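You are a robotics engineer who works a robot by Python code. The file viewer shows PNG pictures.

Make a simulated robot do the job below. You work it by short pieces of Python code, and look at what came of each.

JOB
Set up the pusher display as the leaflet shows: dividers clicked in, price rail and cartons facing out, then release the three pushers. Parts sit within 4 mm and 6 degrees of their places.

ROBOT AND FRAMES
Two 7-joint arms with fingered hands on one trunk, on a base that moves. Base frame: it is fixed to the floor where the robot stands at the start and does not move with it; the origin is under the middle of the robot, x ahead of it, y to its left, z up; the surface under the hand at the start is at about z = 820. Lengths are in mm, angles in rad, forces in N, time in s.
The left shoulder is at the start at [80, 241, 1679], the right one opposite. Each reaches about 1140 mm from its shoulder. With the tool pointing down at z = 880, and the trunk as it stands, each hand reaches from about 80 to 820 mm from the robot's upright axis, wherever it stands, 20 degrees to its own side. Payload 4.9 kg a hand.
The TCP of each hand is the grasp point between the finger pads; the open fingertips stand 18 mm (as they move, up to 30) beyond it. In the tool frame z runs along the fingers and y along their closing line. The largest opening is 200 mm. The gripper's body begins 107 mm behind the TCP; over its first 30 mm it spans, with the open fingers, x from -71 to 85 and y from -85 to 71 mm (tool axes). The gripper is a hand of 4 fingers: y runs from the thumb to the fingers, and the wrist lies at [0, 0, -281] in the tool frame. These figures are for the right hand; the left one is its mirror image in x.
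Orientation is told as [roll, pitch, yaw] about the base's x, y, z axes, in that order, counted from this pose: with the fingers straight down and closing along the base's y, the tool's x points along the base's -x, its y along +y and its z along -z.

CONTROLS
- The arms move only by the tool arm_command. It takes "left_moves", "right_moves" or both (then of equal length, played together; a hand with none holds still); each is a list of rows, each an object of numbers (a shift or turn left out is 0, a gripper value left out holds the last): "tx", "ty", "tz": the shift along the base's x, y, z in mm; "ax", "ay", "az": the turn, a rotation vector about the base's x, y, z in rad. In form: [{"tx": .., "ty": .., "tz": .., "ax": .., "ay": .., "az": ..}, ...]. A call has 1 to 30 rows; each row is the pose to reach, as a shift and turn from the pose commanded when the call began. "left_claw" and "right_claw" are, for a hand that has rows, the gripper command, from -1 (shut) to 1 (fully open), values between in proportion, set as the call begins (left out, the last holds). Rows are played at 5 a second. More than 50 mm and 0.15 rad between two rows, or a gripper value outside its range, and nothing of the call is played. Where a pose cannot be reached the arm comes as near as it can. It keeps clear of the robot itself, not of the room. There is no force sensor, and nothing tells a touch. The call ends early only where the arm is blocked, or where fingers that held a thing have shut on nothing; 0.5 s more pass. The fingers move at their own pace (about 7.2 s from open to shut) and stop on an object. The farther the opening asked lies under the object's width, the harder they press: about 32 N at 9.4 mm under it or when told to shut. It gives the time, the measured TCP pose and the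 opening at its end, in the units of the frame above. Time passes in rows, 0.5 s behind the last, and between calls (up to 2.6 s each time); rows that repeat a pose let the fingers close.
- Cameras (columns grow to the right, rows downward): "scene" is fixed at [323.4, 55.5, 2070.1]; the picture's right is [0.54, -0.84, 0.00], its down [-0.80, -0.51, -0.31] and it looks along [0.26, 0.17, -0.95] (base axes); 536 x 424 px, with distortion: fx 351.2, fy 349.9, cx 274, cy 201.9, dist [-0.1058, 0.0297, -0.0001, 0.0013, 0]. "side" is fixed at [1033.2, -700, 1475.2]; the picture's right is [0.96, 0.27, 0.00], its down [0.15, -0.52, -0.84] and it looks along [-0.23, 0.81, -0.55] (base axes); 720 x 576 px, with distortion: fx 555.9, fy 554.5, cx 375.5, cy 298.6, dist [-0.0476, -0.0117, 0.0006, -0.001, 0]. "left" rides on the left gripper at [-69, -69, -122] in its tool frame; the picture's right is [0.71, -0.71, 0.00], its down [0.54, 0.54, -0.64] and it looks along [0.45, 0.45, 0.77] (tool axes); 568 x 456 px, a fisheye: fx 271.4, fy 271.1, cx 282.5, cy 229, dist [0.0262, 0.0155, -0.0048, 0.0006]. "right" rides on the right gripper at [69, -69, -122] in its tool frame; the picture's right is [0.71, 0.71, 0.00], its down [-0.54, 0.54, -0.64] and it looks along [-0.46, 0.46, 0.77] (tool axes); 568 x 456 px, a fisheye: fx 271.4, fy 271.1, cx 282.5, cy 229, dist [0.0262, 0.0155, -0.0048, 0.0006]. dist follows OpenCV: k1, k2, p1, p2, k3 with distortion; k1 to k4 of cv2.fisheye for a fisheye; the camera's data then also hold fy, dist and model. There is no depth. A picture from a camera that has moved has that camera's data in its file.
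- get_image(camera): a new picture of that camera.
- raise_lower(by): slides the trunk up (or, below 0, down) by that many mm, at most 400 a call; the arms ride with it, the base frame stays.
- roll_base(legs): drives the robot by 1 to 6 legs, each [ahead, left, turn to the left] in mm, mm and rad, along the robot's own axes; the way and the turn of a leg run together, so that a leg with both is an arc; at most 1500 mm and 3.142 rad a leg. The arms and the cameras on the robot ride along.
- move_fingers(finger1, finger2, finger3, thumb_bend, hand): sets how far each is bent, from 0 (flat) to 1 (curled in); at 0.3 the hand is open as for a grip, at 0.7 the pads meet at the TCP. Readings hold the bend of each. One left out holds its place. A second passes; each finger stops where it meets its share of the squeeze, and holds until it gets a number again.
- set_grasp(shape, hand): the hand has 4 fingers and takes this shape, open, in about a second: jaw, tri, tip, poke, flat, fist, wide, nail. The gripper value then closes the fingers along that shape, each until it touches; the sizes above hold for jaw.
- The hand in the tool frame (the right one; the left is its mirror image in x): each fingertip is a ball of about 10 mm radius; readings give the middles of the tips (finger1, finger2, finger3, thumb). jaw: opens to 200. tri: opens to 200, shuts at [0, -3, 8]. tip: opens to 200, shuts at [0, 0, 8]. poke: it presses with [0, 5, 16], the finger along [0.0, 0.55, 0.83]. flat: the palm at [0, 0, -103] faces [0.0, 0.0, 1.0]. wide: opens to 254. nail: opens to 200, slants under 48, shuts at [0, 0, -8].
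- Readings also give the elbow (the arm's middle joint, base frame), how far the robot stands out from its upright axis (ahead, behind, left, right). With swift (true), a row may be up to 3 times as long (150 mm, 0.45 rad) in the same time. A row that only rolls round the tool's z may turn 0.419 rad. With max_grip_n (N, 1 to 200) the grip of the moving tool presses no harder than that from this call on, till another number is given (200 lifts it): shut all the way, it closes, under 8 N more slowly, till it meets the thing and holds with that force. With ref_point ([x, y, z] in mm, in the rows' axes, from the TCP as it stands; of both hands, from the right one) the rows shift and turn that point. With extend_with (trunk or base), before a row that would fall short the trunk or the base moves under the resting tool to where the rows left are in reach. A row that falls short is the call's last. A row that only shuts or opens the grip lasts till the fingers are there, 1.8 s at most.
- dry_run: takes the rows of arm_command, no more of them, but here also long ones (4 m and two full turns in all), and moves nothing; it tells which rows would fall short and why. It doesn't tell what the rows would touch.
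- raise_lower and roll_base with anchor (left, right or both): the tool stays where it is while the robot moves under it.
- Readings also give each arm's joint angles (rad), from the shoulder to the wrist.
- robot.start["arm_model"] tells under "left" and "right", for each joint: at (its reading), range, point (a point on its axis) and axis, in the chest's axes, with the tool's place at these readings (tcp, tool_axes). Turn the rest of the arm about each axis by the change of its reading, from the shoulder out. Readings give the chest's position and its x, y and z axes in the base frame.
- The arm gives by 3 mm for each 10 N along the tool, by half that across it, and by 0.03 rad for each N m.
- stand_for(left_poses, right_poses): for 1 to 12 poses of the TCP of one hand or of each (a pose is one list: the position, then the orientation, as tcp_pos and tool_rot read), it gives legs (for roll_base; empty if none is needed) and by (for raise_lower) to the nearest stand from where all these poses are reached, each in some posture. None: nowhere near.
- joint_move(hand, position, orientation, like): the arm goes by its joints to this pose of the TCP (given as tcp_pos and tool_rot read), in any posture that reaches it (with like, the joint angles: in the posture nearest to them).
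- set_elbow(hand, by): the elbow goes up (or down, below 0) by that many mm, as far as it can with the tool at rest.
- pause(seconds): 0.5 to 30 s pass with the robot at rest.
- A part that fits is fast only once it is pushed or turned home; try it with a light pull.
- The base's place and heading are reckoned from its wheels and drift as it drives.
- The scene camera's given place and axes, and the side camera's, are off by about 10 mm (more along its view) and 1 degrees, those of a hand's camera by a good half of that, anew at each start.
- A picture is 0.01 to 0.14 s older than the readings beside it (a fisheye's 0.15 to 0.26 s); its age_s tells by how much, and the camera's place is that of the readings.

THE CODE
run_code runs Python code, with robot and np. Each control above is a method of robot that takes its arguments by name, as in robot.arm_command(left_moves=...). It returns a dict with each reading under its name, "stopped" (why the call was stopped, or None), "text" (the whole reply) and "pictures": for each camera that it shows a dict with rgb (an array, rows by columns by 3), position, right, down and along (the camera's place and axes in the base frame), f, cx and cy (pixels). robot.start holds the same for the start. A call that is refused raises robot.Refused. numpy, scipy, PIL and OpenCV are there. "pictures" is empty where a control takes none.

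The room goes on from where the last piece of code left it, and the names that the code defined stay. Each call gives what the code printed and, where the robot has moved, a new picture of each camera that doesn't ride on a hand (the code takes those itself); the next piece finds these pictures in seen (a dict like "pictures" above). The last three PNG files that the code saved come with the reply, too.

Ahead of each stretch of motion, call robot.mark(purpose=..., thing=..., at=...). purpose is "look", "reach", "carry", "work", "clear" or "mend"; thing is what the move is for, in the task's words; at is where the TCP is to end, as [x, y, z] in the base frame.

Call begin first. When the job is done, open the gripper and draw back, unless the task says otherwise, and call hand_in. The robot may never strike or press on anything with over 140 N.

Request:
begin()

```text
The code runs in /workdir/runs/start0.
clock: 0.0
left_tcp_pos: [597.1, 583.5, 1144.3]
left_tool_rot: [0.001, 0.002, 0.0]
left_gripper_width: 200.0
left_shape: jaw
left_bend: [0.3, 0.3, 0.3, 0.3]
left_fingertips: [[-109.6, 0.2, 8.2], [-0.3, 110.0, 8.1], [109.8, -0.1, 7.6], [-0.8, -109.7, 8.1]]
left_joint angles: [0.393, 0.438, 0.265, 1.583, -0.122, -2.002, 0.885]
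left_elbow: [286.9, 337.4, 1290.2]
right_tcp_pos: [586.2, 47.4, 1180.2]
right_tool_rot: [-0.002, 0.003, 0.001]
right_gripper_width: 199.9
right_shape: jaw
right_bend: [0.3, 0.3, 0.3, 0.3]
right_fingertips: [[108.0, -0.3, 7.2], [0.3, 109.5, 8.0], [-109.0, -0.3, 7.7], [-0.4, -109.6, 7.9]]
right_joint angles: [0.34, 0.752, -1.288, 1.751, 0.761, -1.892, -0.424]
right_elbow: [391.8, -310.6, 1360.2]
trunk travel left (down, up): [-697.0, 143.0]
robot x, y, heading: [-1.4, -1.2, 0.0]
stands out: [718.0, 300.0, 704.0, 384.0]
chest position: [7.3, 2.8, 1678.7]
chest axes: [[1.0, 0.0, -0.0043], [0.0, 1.0, -0.0014], [0.0043, 0.0014, 1.0]]
at 0 s; pictures: scene, side
```

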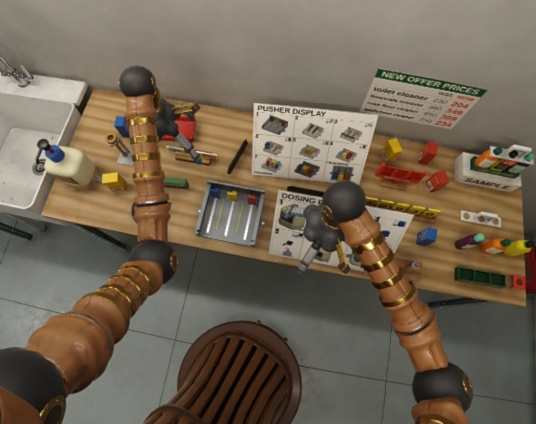

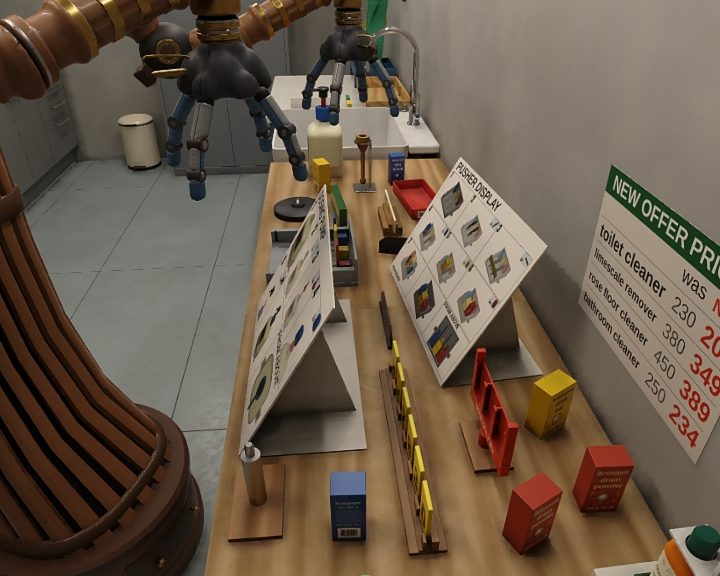

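```python
from PIL import Image
import cv2, os
print(os.getcwd())
print(robot.start.keys())
P={}
for c in ['scene','side','left','right']:
    r=robot.get_image(camera=c)
    P[c]=r['pictures'][c]
    print(c,{k:v for k,v in P[c].items() if k!='rgb'})
def save(p,name,box=None,s=2):
    im=Image.fromarray(p['rgb'] if isinstance(p,dict) else p)
    if box: im=im.crop(box)
    im=im.resize((int(im.width*s),int(im.height*s)),Image.LANCZOS)
    im.save(name)
save(P['scene'],'scene.png',s=3)
save(P['left'],'left.png')
save(P['right'],'right.png')
print(robot.start['arm_model'])
```

```text
/workdir/runs/start0
dict_keys(['stopped', 'text', 'clock', 'left_tcp_pos', 'left_tool_rot', 'left_gripper_width', 'left_shape', 'left_bend', 'left_fingertips', 'left_joint angles', 'left_elbow', 'right_tcp_pos', 'right_tool_rot', 'right_gripper_width', 'right_shape', 'right_bend', 'right_fingertips', 'right_joint angles', 'right_elbow', 'trunk travel left (down, up)', 'robot x, y, heading', 'stands out', 'chest position', 'chest axes', 'pictures', 'arm_model'])
scene {'position': array([ 323.4,   55.5, 2070.1]), 'right': array([ 0.5355, -0.8445,  0.    ]), 'down': array([-0.8025, -0.5088, -0.3118]), 'along': array([ 0.2633,  0.1669, -0.9502]), 'f': 351.2, 'cx': 274.0, 'cy': 201.9, 'fy': 349.9, 'dist': array([-1.058e-01,  2.970e-02, -1.000e-04,  1.300e-03,  0.000e+00]), 'model': 'radial', 'age_s': 0.09}
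side {'position': array([1033.2, -700. , 1475.2]), 'right': array([0.9616, 0.2745, 0.    ]), 'down': array([ 0.1498, -0.5248, -0.8379]), 'along': array([-0.23  ,  0.8057, -0.5458]), 'f': 555.9, 'cx': 375.5, 'cy': 298.6, 'fy': 554.5, 'dist': array([-0.0476, -0.0117,  0.0006, -0.001 ,  0.    ]), 'model': 'radial', 'age_s': 0.06}
left {'position': array([ 666.6,  513.4, 1266.3]), 'right': array([-0.7075, -0.7067,  0.0018]), 'down': array([-0.5403,  0.5425,  0.6433]), 'along': array([-0.4556,  0.4541, -0.7657]), 'f': 271.4, 'cx': 282.5, 'cy': 229.0, 'fy': 271.1, 'dist': array([ 0.0262,  0.0155, -0.0048,  0.0006]), 'model': 'fisheye', 'age_s': 0.208}
right {'position': array([ 516.9,  -20.6, 1300.6]), 'right': array([-7.070e-01,  7.072e-01,  3.000e-04]), 'down': array([0.5429, 0.5425, 0.6411]), 'along': array([ 0.4532,  0.4534, -0.7674]), 'f': 271.4, 'cx': 282.5, 'cy': 229.0, 'fy': 271.1, 'dist': array([ 0.0262,  0.0155, -0.0048,  0.0006]), 'model': 'fisheye', 'age_s': 0.16}
{'left': {'at': [0.3927, 0.43878, 0.26599, 1.58266, -0.12165, -2.00207, 0.88506], 'range': [[-1.8675, 1.8675], [-1.15192, 2.16421], [-2.56563, 2.56563], [0.03491, 2.56563], [-2.86234, 2.86234], [-2.00713, 2.00713], [-3.00197, 3.00197]], 'point': [[72.3, 238.4, 111.1], [72.8, 238.6, 0.8], [125.9, 260.5, -120.4], [279.2, 335.7, -386.0], [388.4, 418.6, -367.2], [584.9, 579.9, -248.0], [585.4, 580.0, -318.0]], 'axis': [[-0.0043, -0.0014, 1.0], [0.3826, -0.9239, 0.0003], [-0.3964, -0.1638, 0.9034], [0.5885, -0.8005, 0.1131], [-0.6999, -0.5745, -0.4244], [0.6333, -0.7739, 0.0033], [-0.0075, -0.002, 1.0]], 'slides': [False, False, False, False, False, False, False], 'tcp': [587.0, 580.5, -528.7], 'tool_axes': [[-1.0, 0.0, -0.0075], [0.0, 1.0, 0.002], [0.0075, 0.002, -1.0]]}, 'right': {'at': [0.34034, 0.75241, -1.28823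, 1.75057, 0.76166, -1.89281, -0.42377], 'range': [[-1.8675, 1.8675], [-1.15192, 2.16421], [-2.56563, 2.56563], [0.03491, 2.56563], [-2.86234, 2.86234], [-2.00713, 2.00713], [-3.00197, 3.00197]], 'point': [[72.3, -243.5, 110.4], [72.8, -243.3, 0.1], [159.6, -273.8, -97.5], [383.5, -310.2, -317.2], [464.8, -199.2, -303.0], [573.7, 43.4, -212.9], [574.2, 43.5, -282.9]], 'axis': [[0.0043, 0.0014, -1.0], [-0.3338, -0.9426, -0.0028], [0.6474, -0.2271, -0.7275], [0.5649, -0.4979, 0.6581], [0.3877, 0.8641, 0.321], [0.9115, -0.4113, 0.0062], [0.0076, 0.0018, -1.0]], 'slides': [False, False, False, False, False, False, False], 'tcp': [575.8, 43.9, -493.6], 'tool_axes': [[-1.0, 0.0, -0.0076], [0.0, 1.0, 0.0018], [0.0076, 0.0018, -1.0]]}}
at 0 s; pictures: scene.png, left.png, right.png
```

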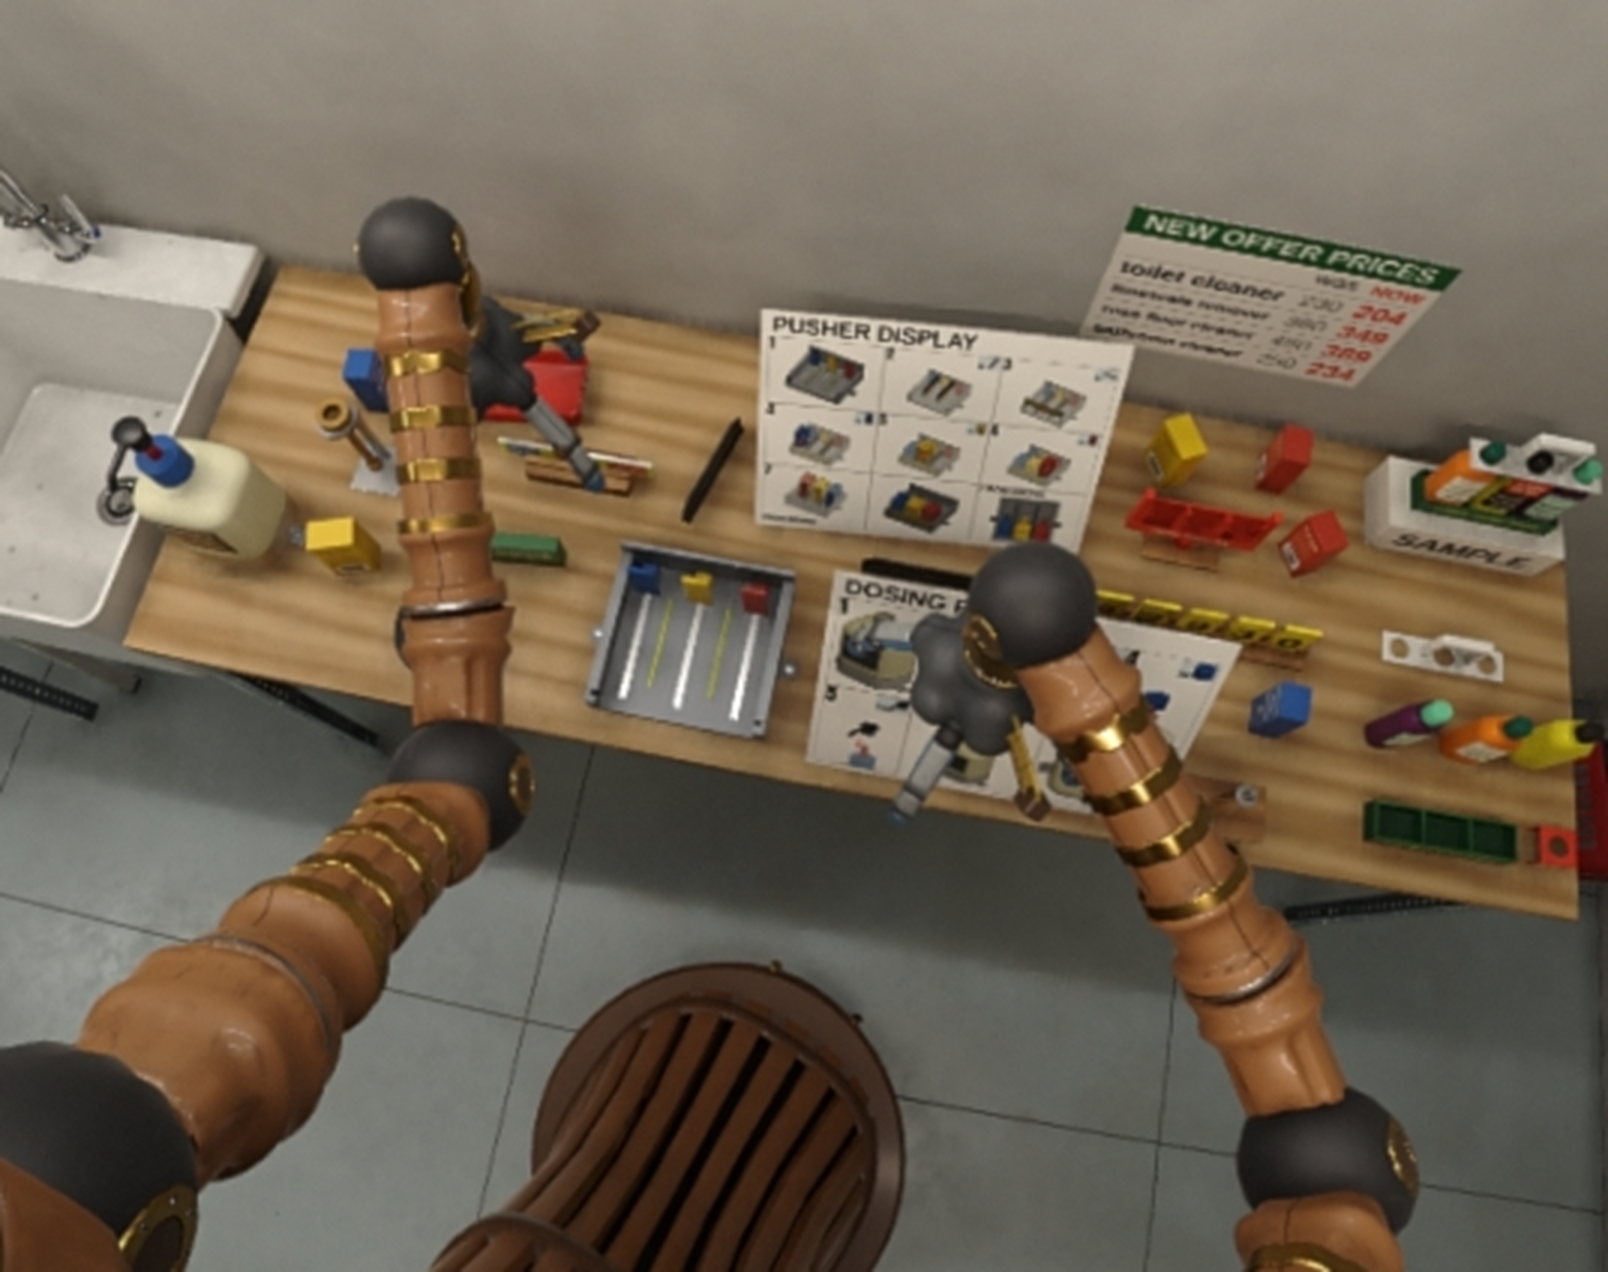

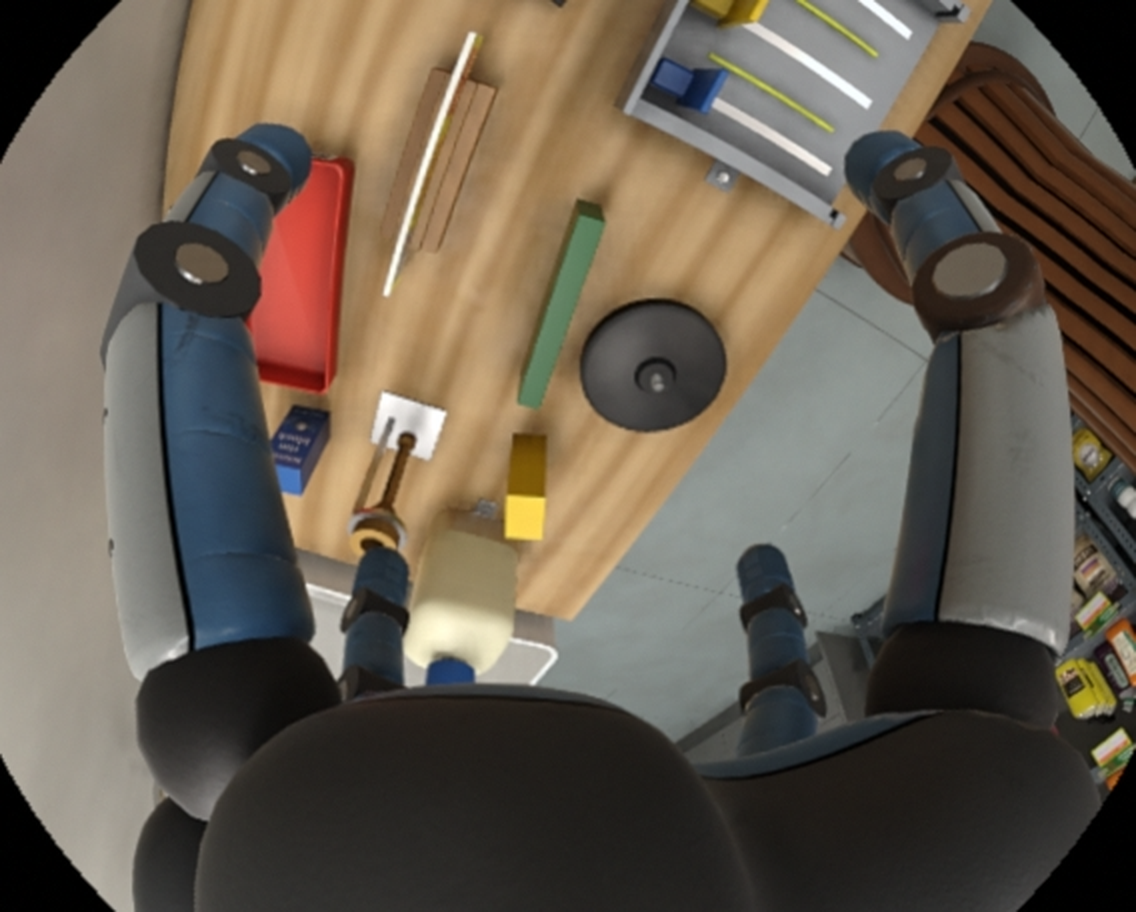

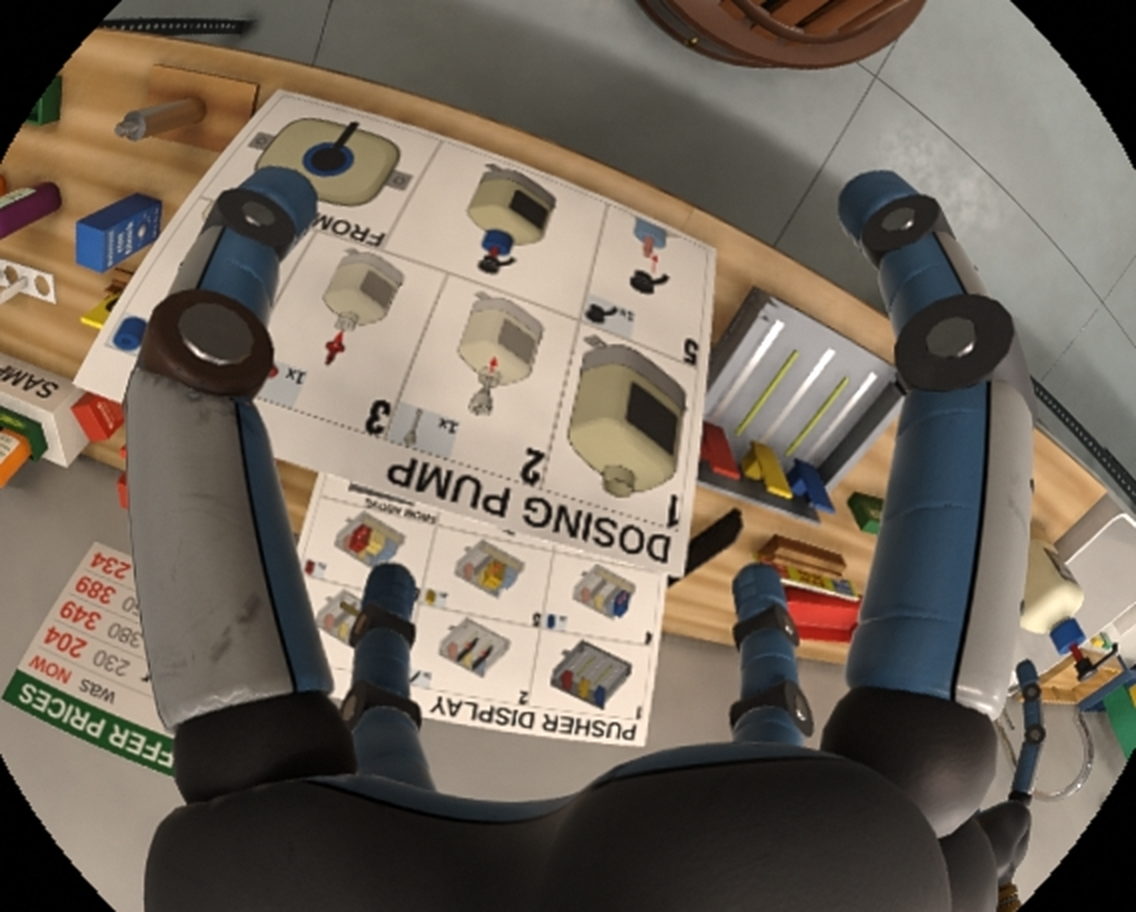

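```python
def K(p): return np.array([[p['f'],0,p['cx']],[0,p['fy'],p['cy']],[0,0,1.]])
def Rm(p): return np.array([p['right'],p['down'],p['along']],float)
def proj(p,X):
    X=np.atleast_2d(np.array(X,float))
    c=(X-p['position'])@Rm(p).T
    d=p['dist']
    if p['model']=='fisheye':
        r=np.hypot(c[:,0],c[:,1]); th=np.arctan2(r,c[:,2])
        td=th*(1+d[0]*th**2+d[1]*th**4+d[2]*th**6+d[3]*th**8)
        x=td*c[:,0]/np.maximum(r,1e-9); y=td*c[:,1]/np.maximum(r,1e-9)
    else:
        a=c[:,0]/c[:,2]; b=c[:,1]/c[:,2]; r2=a*a+b*b
        k=1+d[0]*r2+d[1]*r2**2+d[4]*r2**3
        x=a*k+2*d[2]*a*b+d[3]*(r2+2*a*a); y=b*k+d[2]*(r2+2*b*b)+2*d[3]*a*b
    return np.stack([p['f']*x+p['cx'],p['fy']*y+p['cy']],1)
def ray(p,uv):
    uv=np.atleast_2d(np.array(uv,float))
    if p['model']=='fisheye':
        x=(uv[:,0]-p['cx'])/p['f']; y=(uv[:,1]-p['cy'])/p['fy']; td=np.hypot(x,y); th=td.copy(); d=p['dist']
        for i in range(20):
            f=th*(1+d[0]*th**2+d[1]*th**4+d[2]*th**6+d[3]*th**8)-td
            df=1+3*d[0]*th**2+5*d[1]*th**4+7*d[2]*th**6+9*d[3]*th**8
            th-=f/df
        s=np.sin(th)/np.maximum(td,1e-9)
        c=np.stack([x*s,y*s,np.cos(th)],1)
    else:
        n=cv2.undistortPointsIter(uv.reshape(-1,1,2),K(p),np.array(p['dist'],float),None,None,(3,50,1e-9)).reshape(-1,2)
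        c=np.c_[n,np.ones(len(n))]; c/=np.linalg.norm(c,axis=1)[:,None]
    return c@Rm(p)
def onz(p,uv,z):
    d=ray(p,uv); t=(z-p['position'][2])/d[:,2]
    return p['position']+d*t[:,None]
def tri(obs):
    A=np.zeros((3,3)); b=np.zeros(3)
    for p,uv in obs:
        d=ray(p,uv)[0]; M=np.eye(3)-np.outer(d,d); A+=M; b+=M@p['position']
    X=np.linalg.solve(A,b)
    return X,[np.round(proj(p,X)[0]-uv,1) for p,uv in obs]
def rect(p,O,U,V,w,h,s=2,interp=cv2.INTER_CUBIC):
    u,v=np.meshgrid(np.arange(int(w*s))/s,np.arange(int(h*s))/s)
    X=np.array(O,float)+u.reshape(-1,1)*np.array(U,float)+v.reshape(-1,1)*np.array(V,float)
    m=proj(p,X).astype(np.float32)
    return cv2.remap(p['rgb'],m[:,0].reshape(u.shape),m[:,1].reshape(u.shape),interp)
np.set_printoptions(precision=1,suppress=True,linewidth=160)
P0=dict(P)
save(P['side'],'a.png',box=(370,140,570,400),s=5)
save(P['scene'],'b.png',box=(240,95,390,195),s=9)
save(P['side'],'c.png',box=(250,120,450,320),s=6)
```

```text
at 0 s; pictures: a.png, b.png, c.png
```

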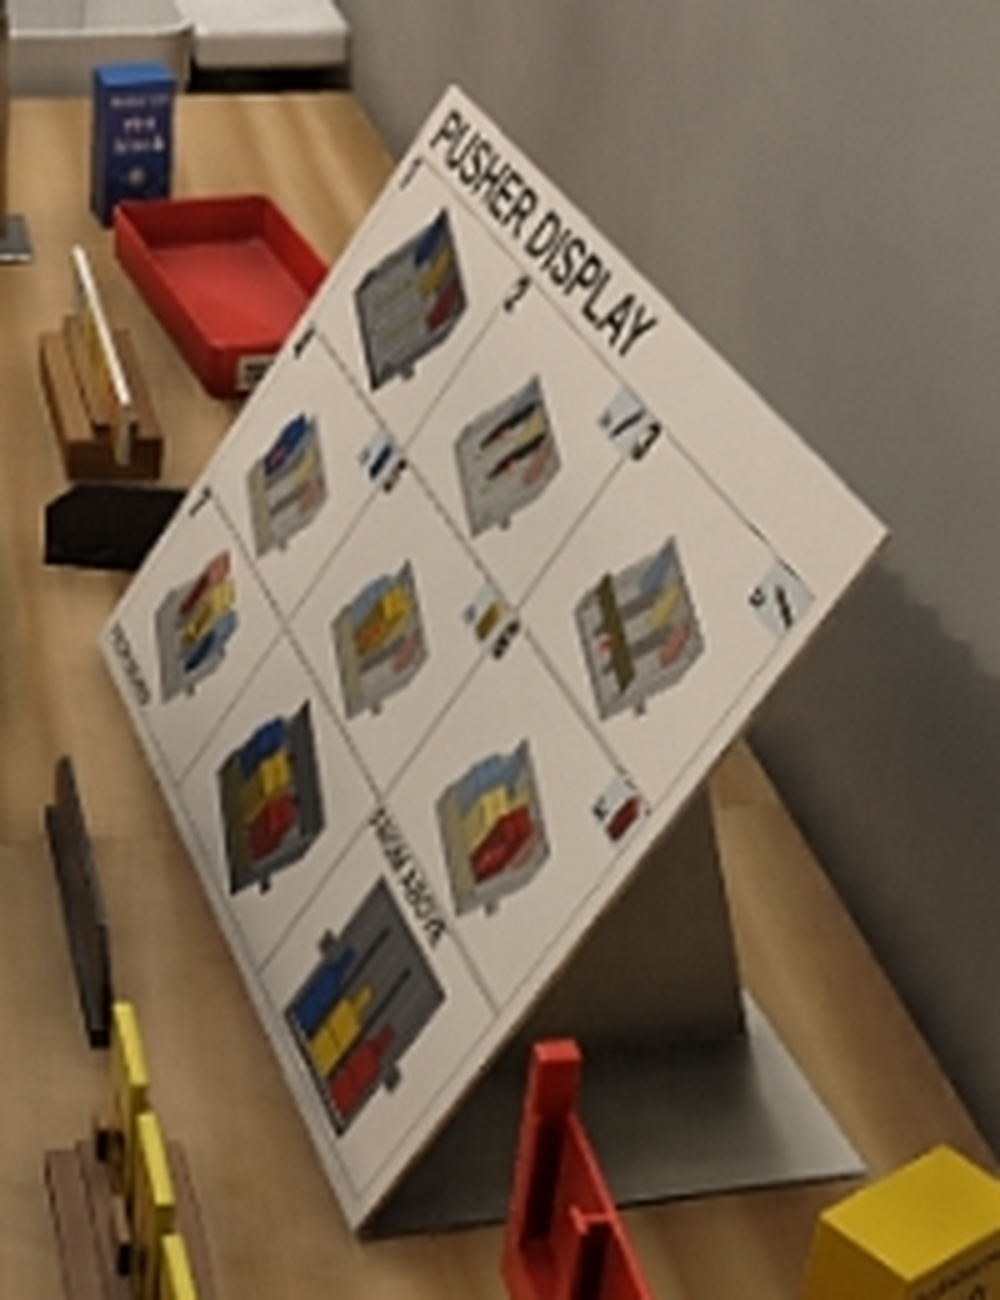

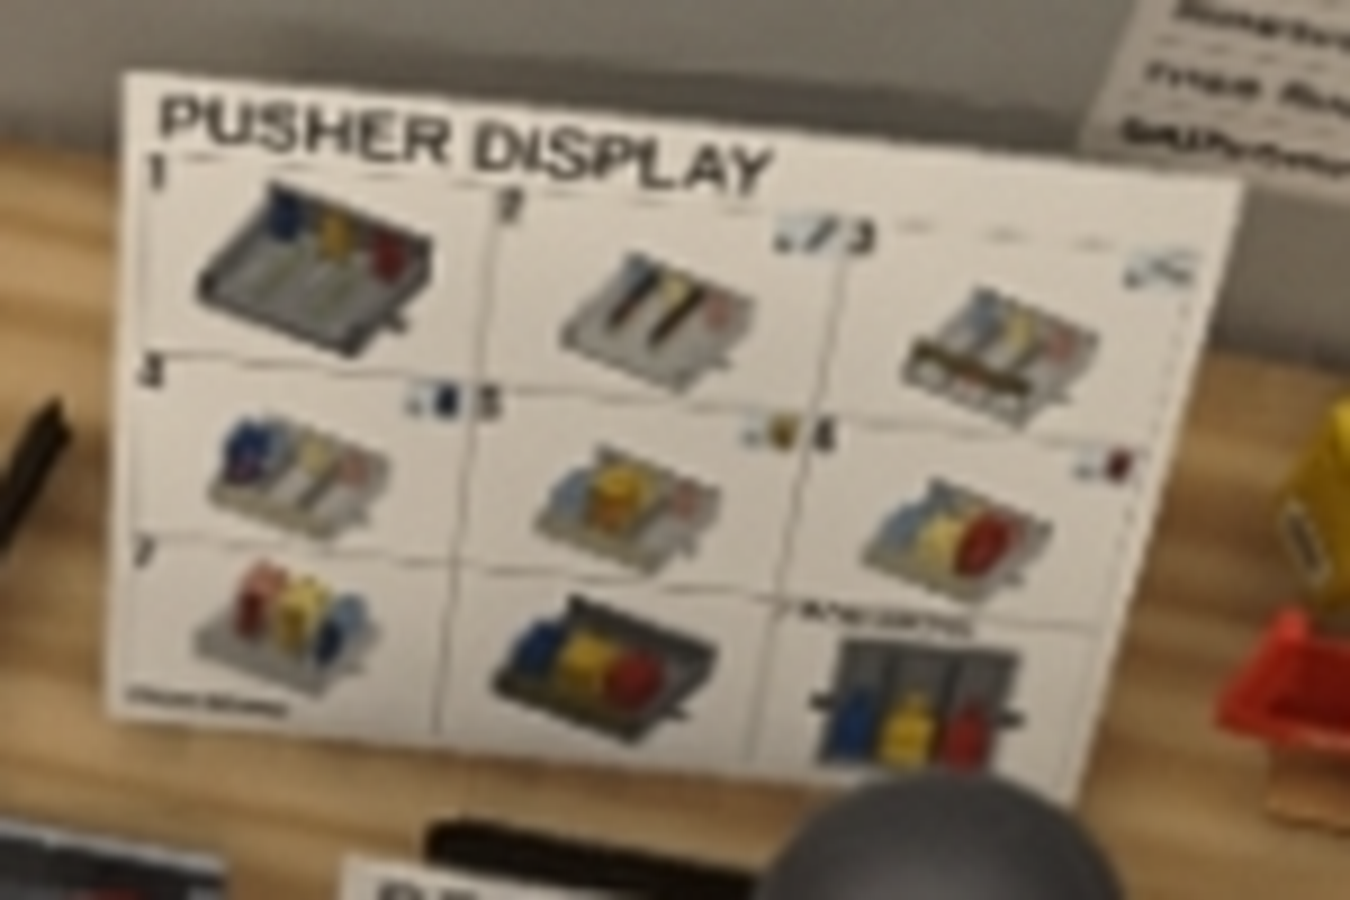

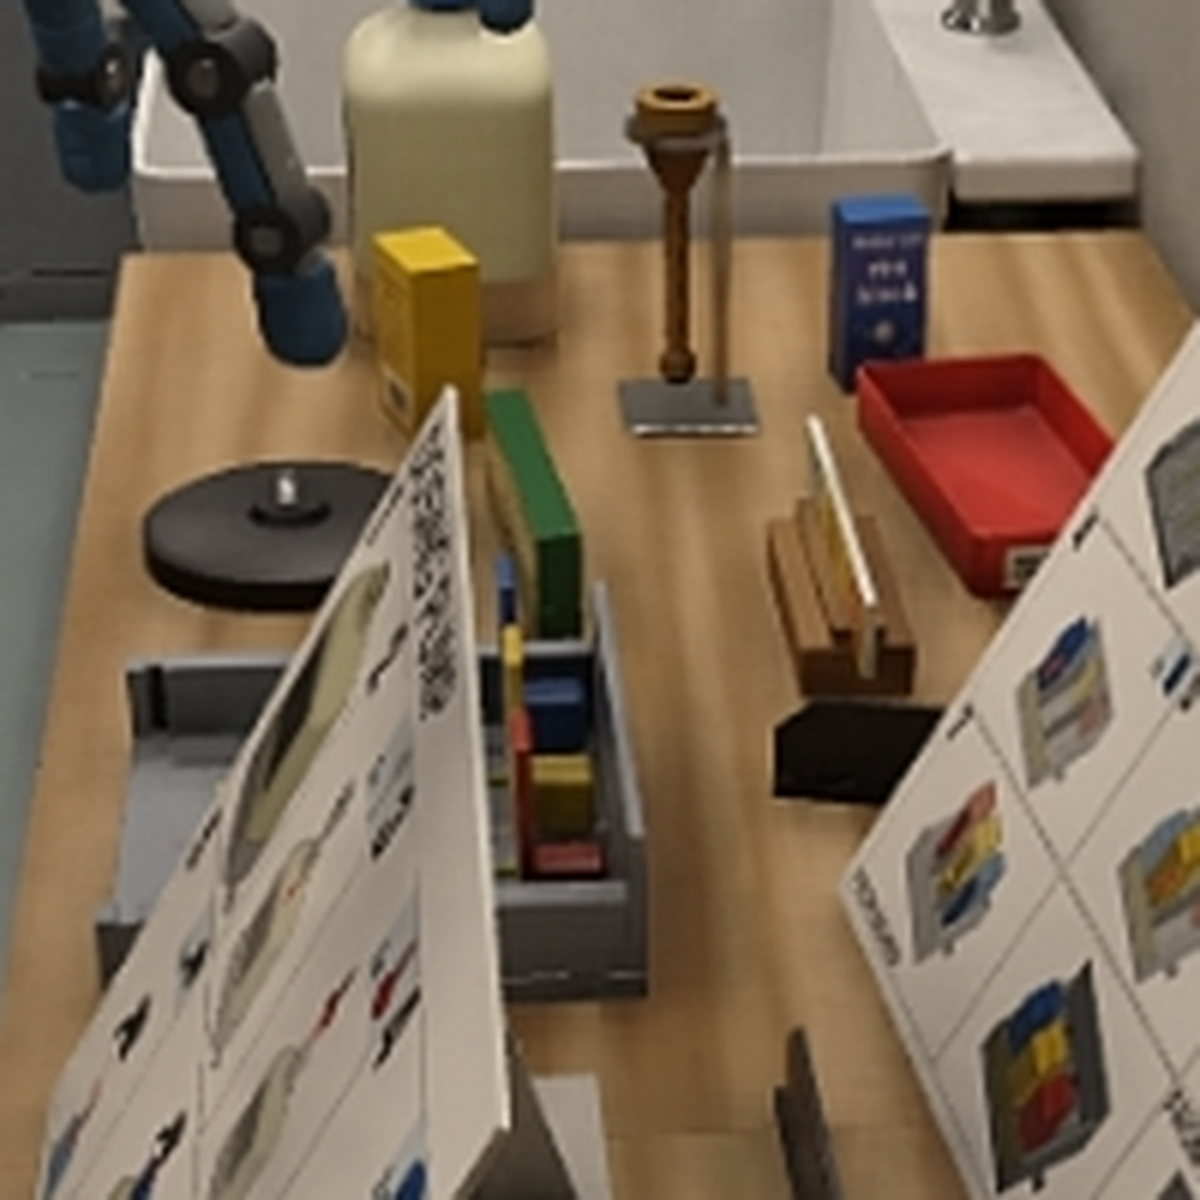

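```python
sc=P0['scene']; sd=P0['side']
e=onz(sc,np.array([[127,645],[1578,917],[283,267],[1562,555]])/3,820); print(e)
print(np.degrees(np.arctan2(*(e[0]-e[1])[[1,0]])))
e2=onz(sd,[[270,163],[206,570],[440,159],[668,540]],820); print(e2)
print(np.degrees(np.arctan2(*(e2[0]-e2[1])[[1,0]])))
# leaflet corners
for a,b in [((762/3,310/3),(370+452/5,140+85/5)),((1135/3,346/3),(370+888/5,140+530/5)),((756/3,524/3),(370+100/5,140+640/5)),((835/3,572/3),(250+450/6,120+388/6)),((1242/3,645/3),(250+505/6,120+1130/6))]:
    print(tri([(sc,np.array(a)-.5+1/6),(sd,np.array(b)-.5+.1)]))
```

```text
[[ 143.2 1005.3  820. ]
 [ 821.5 -700.7  820. ]
 [ 689.1 1219.7  820. ]
 [1257.4 -518.5  820. ]]
111.68397779095464
[[ 165.6 1000.9  820. ]
 [ 724.7 -387.2  820. ]
 [ 727.6 1204.2  820. ]
 [1287.6 -187.7  820. ]]
111.93778819426376
(array([ 874.9,  483. , 1068.7]), [array([ 0.8, -4.3]), array([-5.8,  3.6])])
(array([1066.8,  107.9, 1064.1]), [array([ 1.5, -5. ]), array([-9.8,  5.6])])
(array([736.3, 419.7, 803.2]), [array([ 0.3, -3.4]), array([-5. ,  2.4])])
(array([ 649.1,  246.8, 1071.8]), [array([ 0.2, -4. ]), array([-5.8,  2.6])])
(array([ 805.2, -140.8, 1064. ]), [array([-0. , -3.9]), array([-8.5,  3.6])])
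at 0 s; pictures: none, as the robot has not moved
```

```python
from PIL import ImageDraw
TH=np.radians(21.8)
V=np.array([np.cos(TH),np.sin(TH),0]); U=np.array([np.sin(TH),-np.cos(TH),0]); Z=np.array([0,0,1.])
B=np.array([U,V,Z])
def b2w(x): return np.array(x,float)@B
def w2b(x): return np.array(x,float)@B.T
def topmap(p,name,u0,u1,v0,v1,z=820,s=1,step=50):
    im=Image.fromarray(rect(p,b2w([u0,v1,z]),U,-V,u1-u0,v1-v0,s))
    d=ImageDraw.Draw(im,'RGBA')
    for u in range(int(np.ceil(u0/step)*step),int(u1),step):
        d.line([((u-u0)*s,0),((u-u0)*s,im.height)],fill=(0,255,255,70)); d.text(((u-u0)*s+2,2),str(u),fill=(0,255,255,255))
    for v in range(int(np.ceil(v0/step)*step),int(v1),step):
        d.line([(0,(v1-v)*s),(im.width,(v1-v)*s)],fill=(0,255,255,70)); d.text((2,(v1-v)*s+2),str(v),fill=(0,255,255,255))
    if name: im.save(name)
    return im
topmap(sc,'a.png',-950,50,400,1200,s=1.5)
topmap(sc,'b.png',-50,1000,400,1200,s=1.5)
topmap(P0['left'],'c.png',-950,50,400,1200,s=1.5)
```

```text
at 0 s; pictures: a.png, b.png, c.png
```

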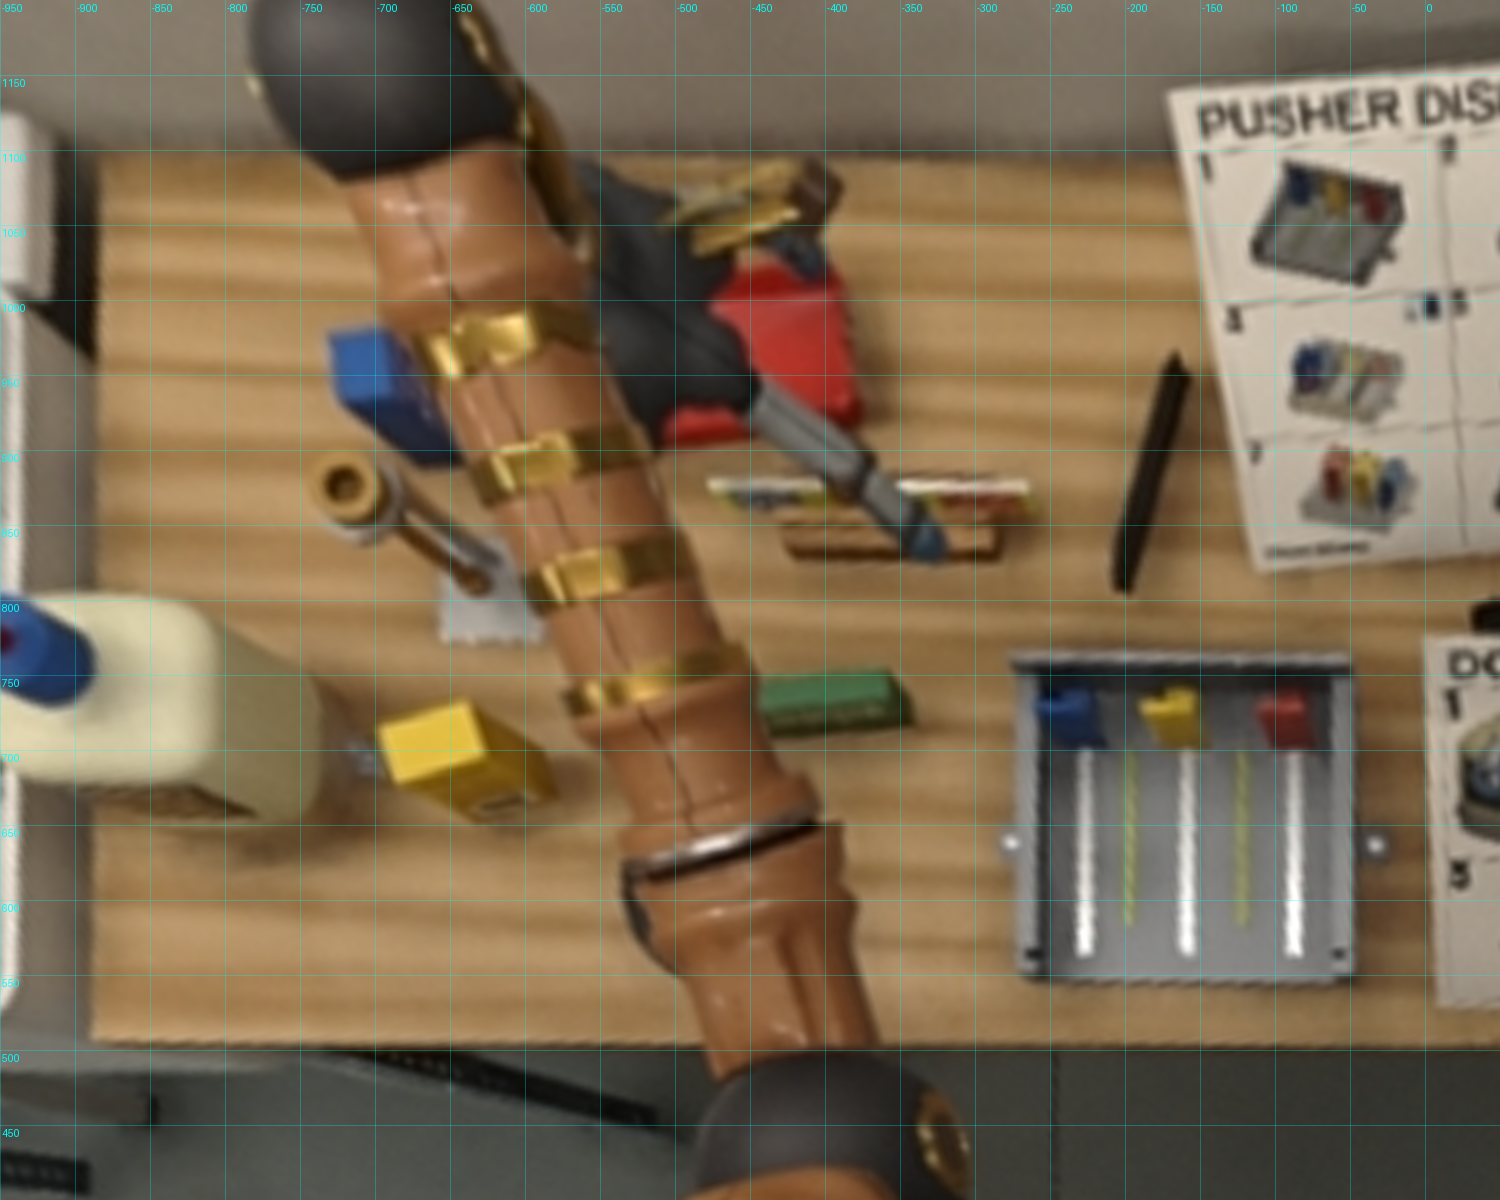

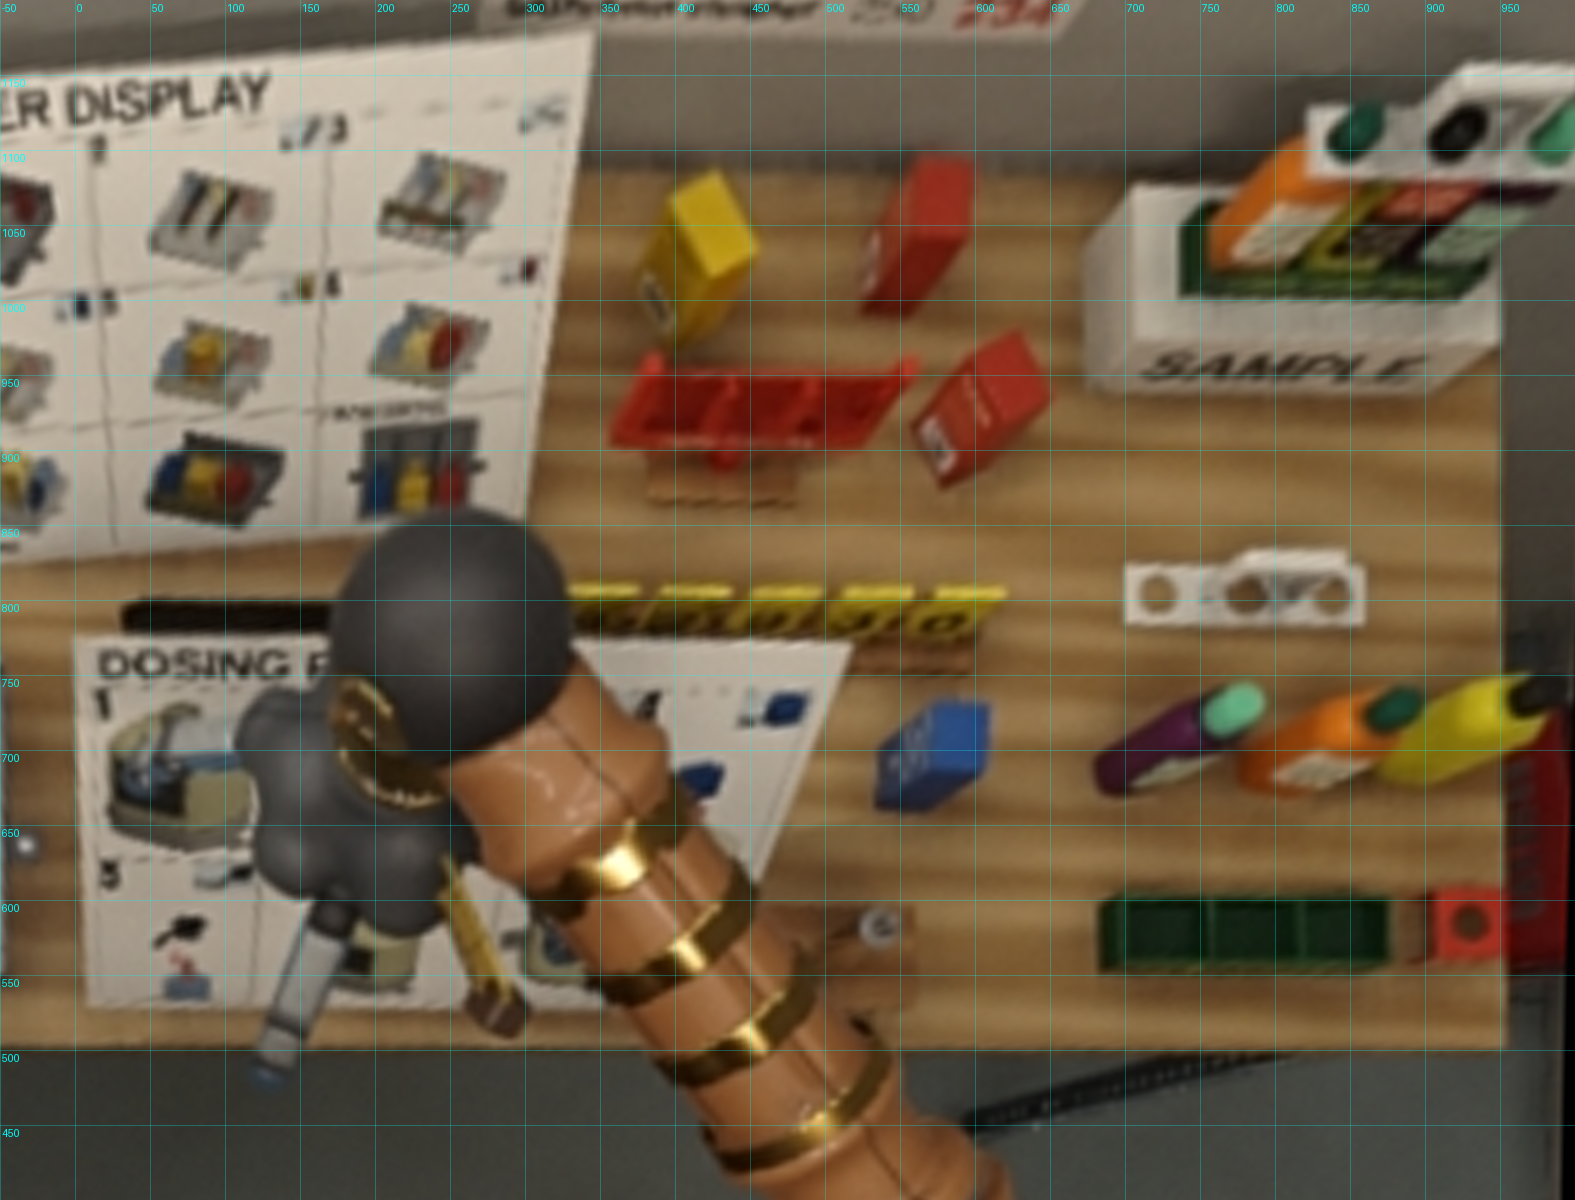

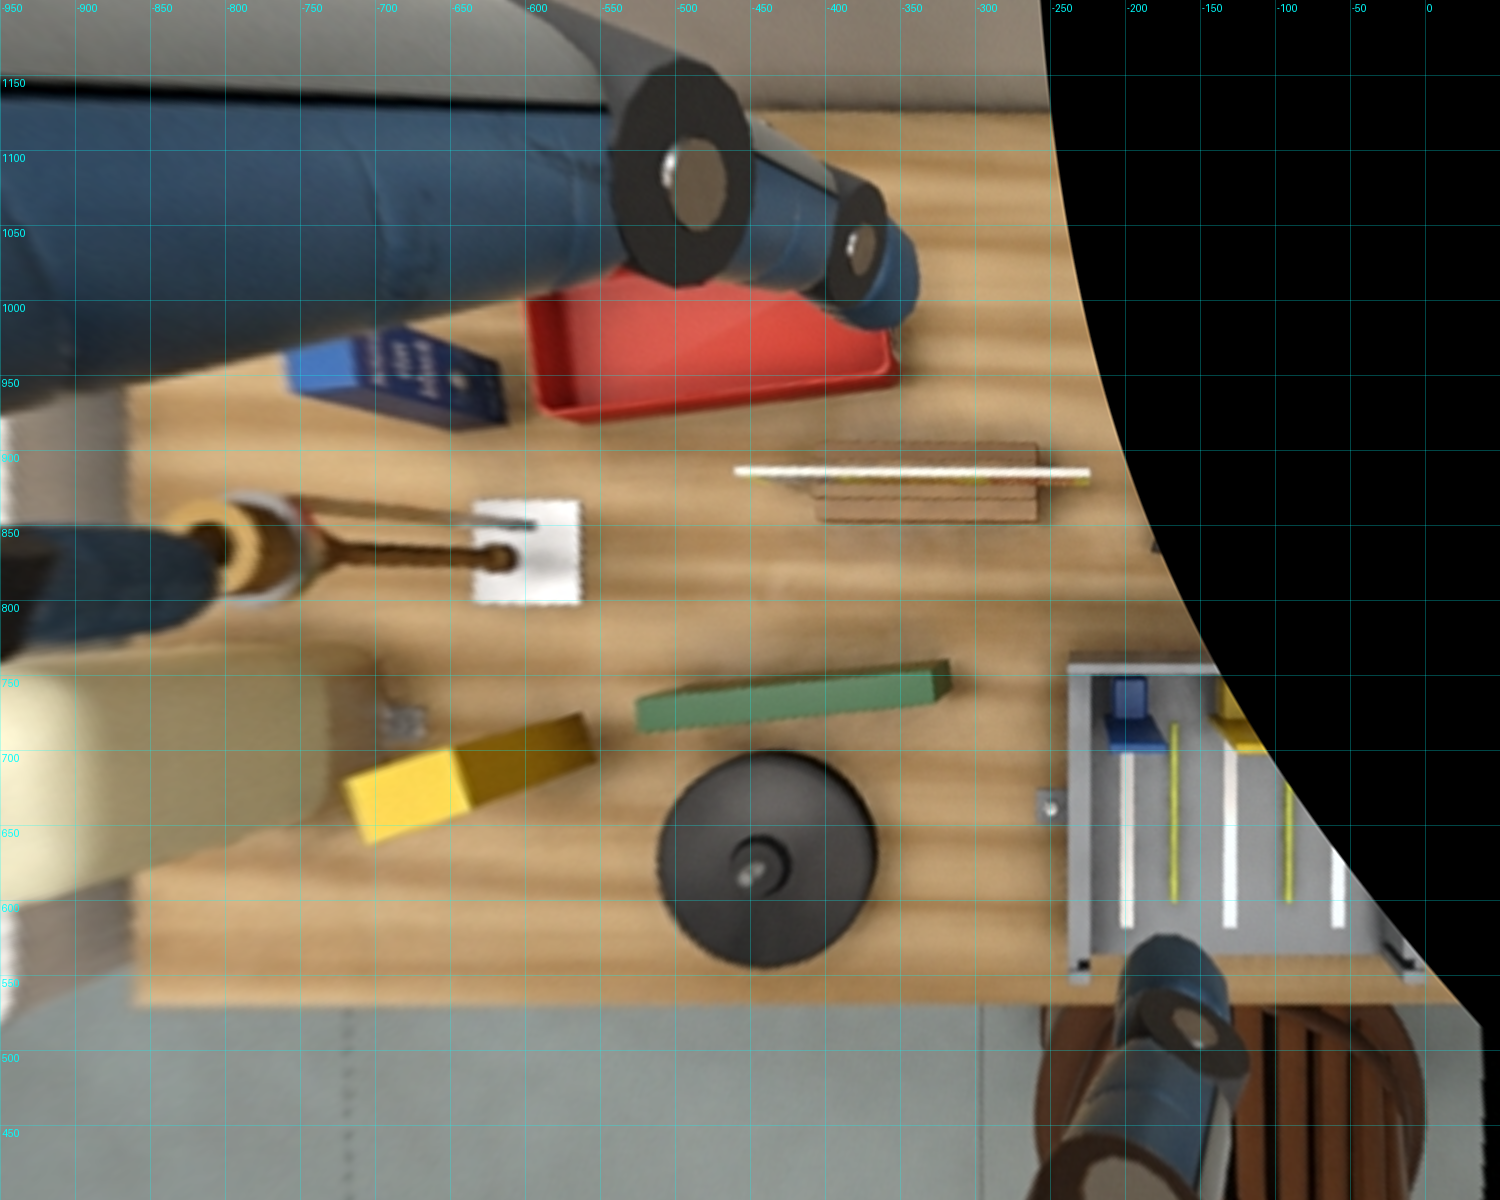

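```python
def zoom(p,name,box,s=6,step=10,pts=None,lines=None,gamma=1):
    x0,y0,x1,y1=box
    M=np.array([[1/s,0,x0],[0,1/s,y0]],float)
    a=cv2.warpAffine(p['rgb'],M,(int((x1-x0)*s),int((y1-y0)*s)),flags=cv2.INTER_CUBIC|cv2.WARP_INVERSE_MAP)
    if gamma!=1: a=(255*(a/255.)**gamma).astype(np.uint8)
    im=Image.fromarray(a); d=ImageDraw.Draw(im,'RGBA')
    if step:
      for x in range(int(np.ceil(x0/step)*step),int(x1),step):
        d.line([((x-x0)*s,0),((x-x0)*s,8)],fill=(0,255,255,255)); d.text(((x-x0)*s+2,8),str(x),fill=(0,255,255,255))
      for y in range(int(np.ceil(y0/step)*step),int(y1),step):
        d.line([(0,(y-y0)*s),(8,(y-y0)*s)],fill=(0,255,255,255)); d.text((10,(y-y0)*s-4),str(y),fill=(0,255,255,255))
    if pts is not None:
        for q in (proj(p,pts)-[x0,y0])*s: d.ellipse([q[0]-2,q[1]-2,q[0]+2,q[1]+2],fill=(255,0,255,255))
    if lines is not None:
        for a_,b_ in lines:
            q=(proj(p,np.linspace(a_,b_,12))-[x0,y0])*s
            d.line([tuple(t) for t in q],fill=(255,0,255,200))
    if name: im.save(name)
    return im
zoom(P0['right'],'a.png',(140,220,340,380),7).rotate(180).save('a.png')
zoom(P0['right'],'b.png',(320,130,470,330),7)
zoom(P0['left'],'c.png',(290,0,500,130),7)
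```

```text
at 0 s; pictures: a.png, b.png, c.png
```

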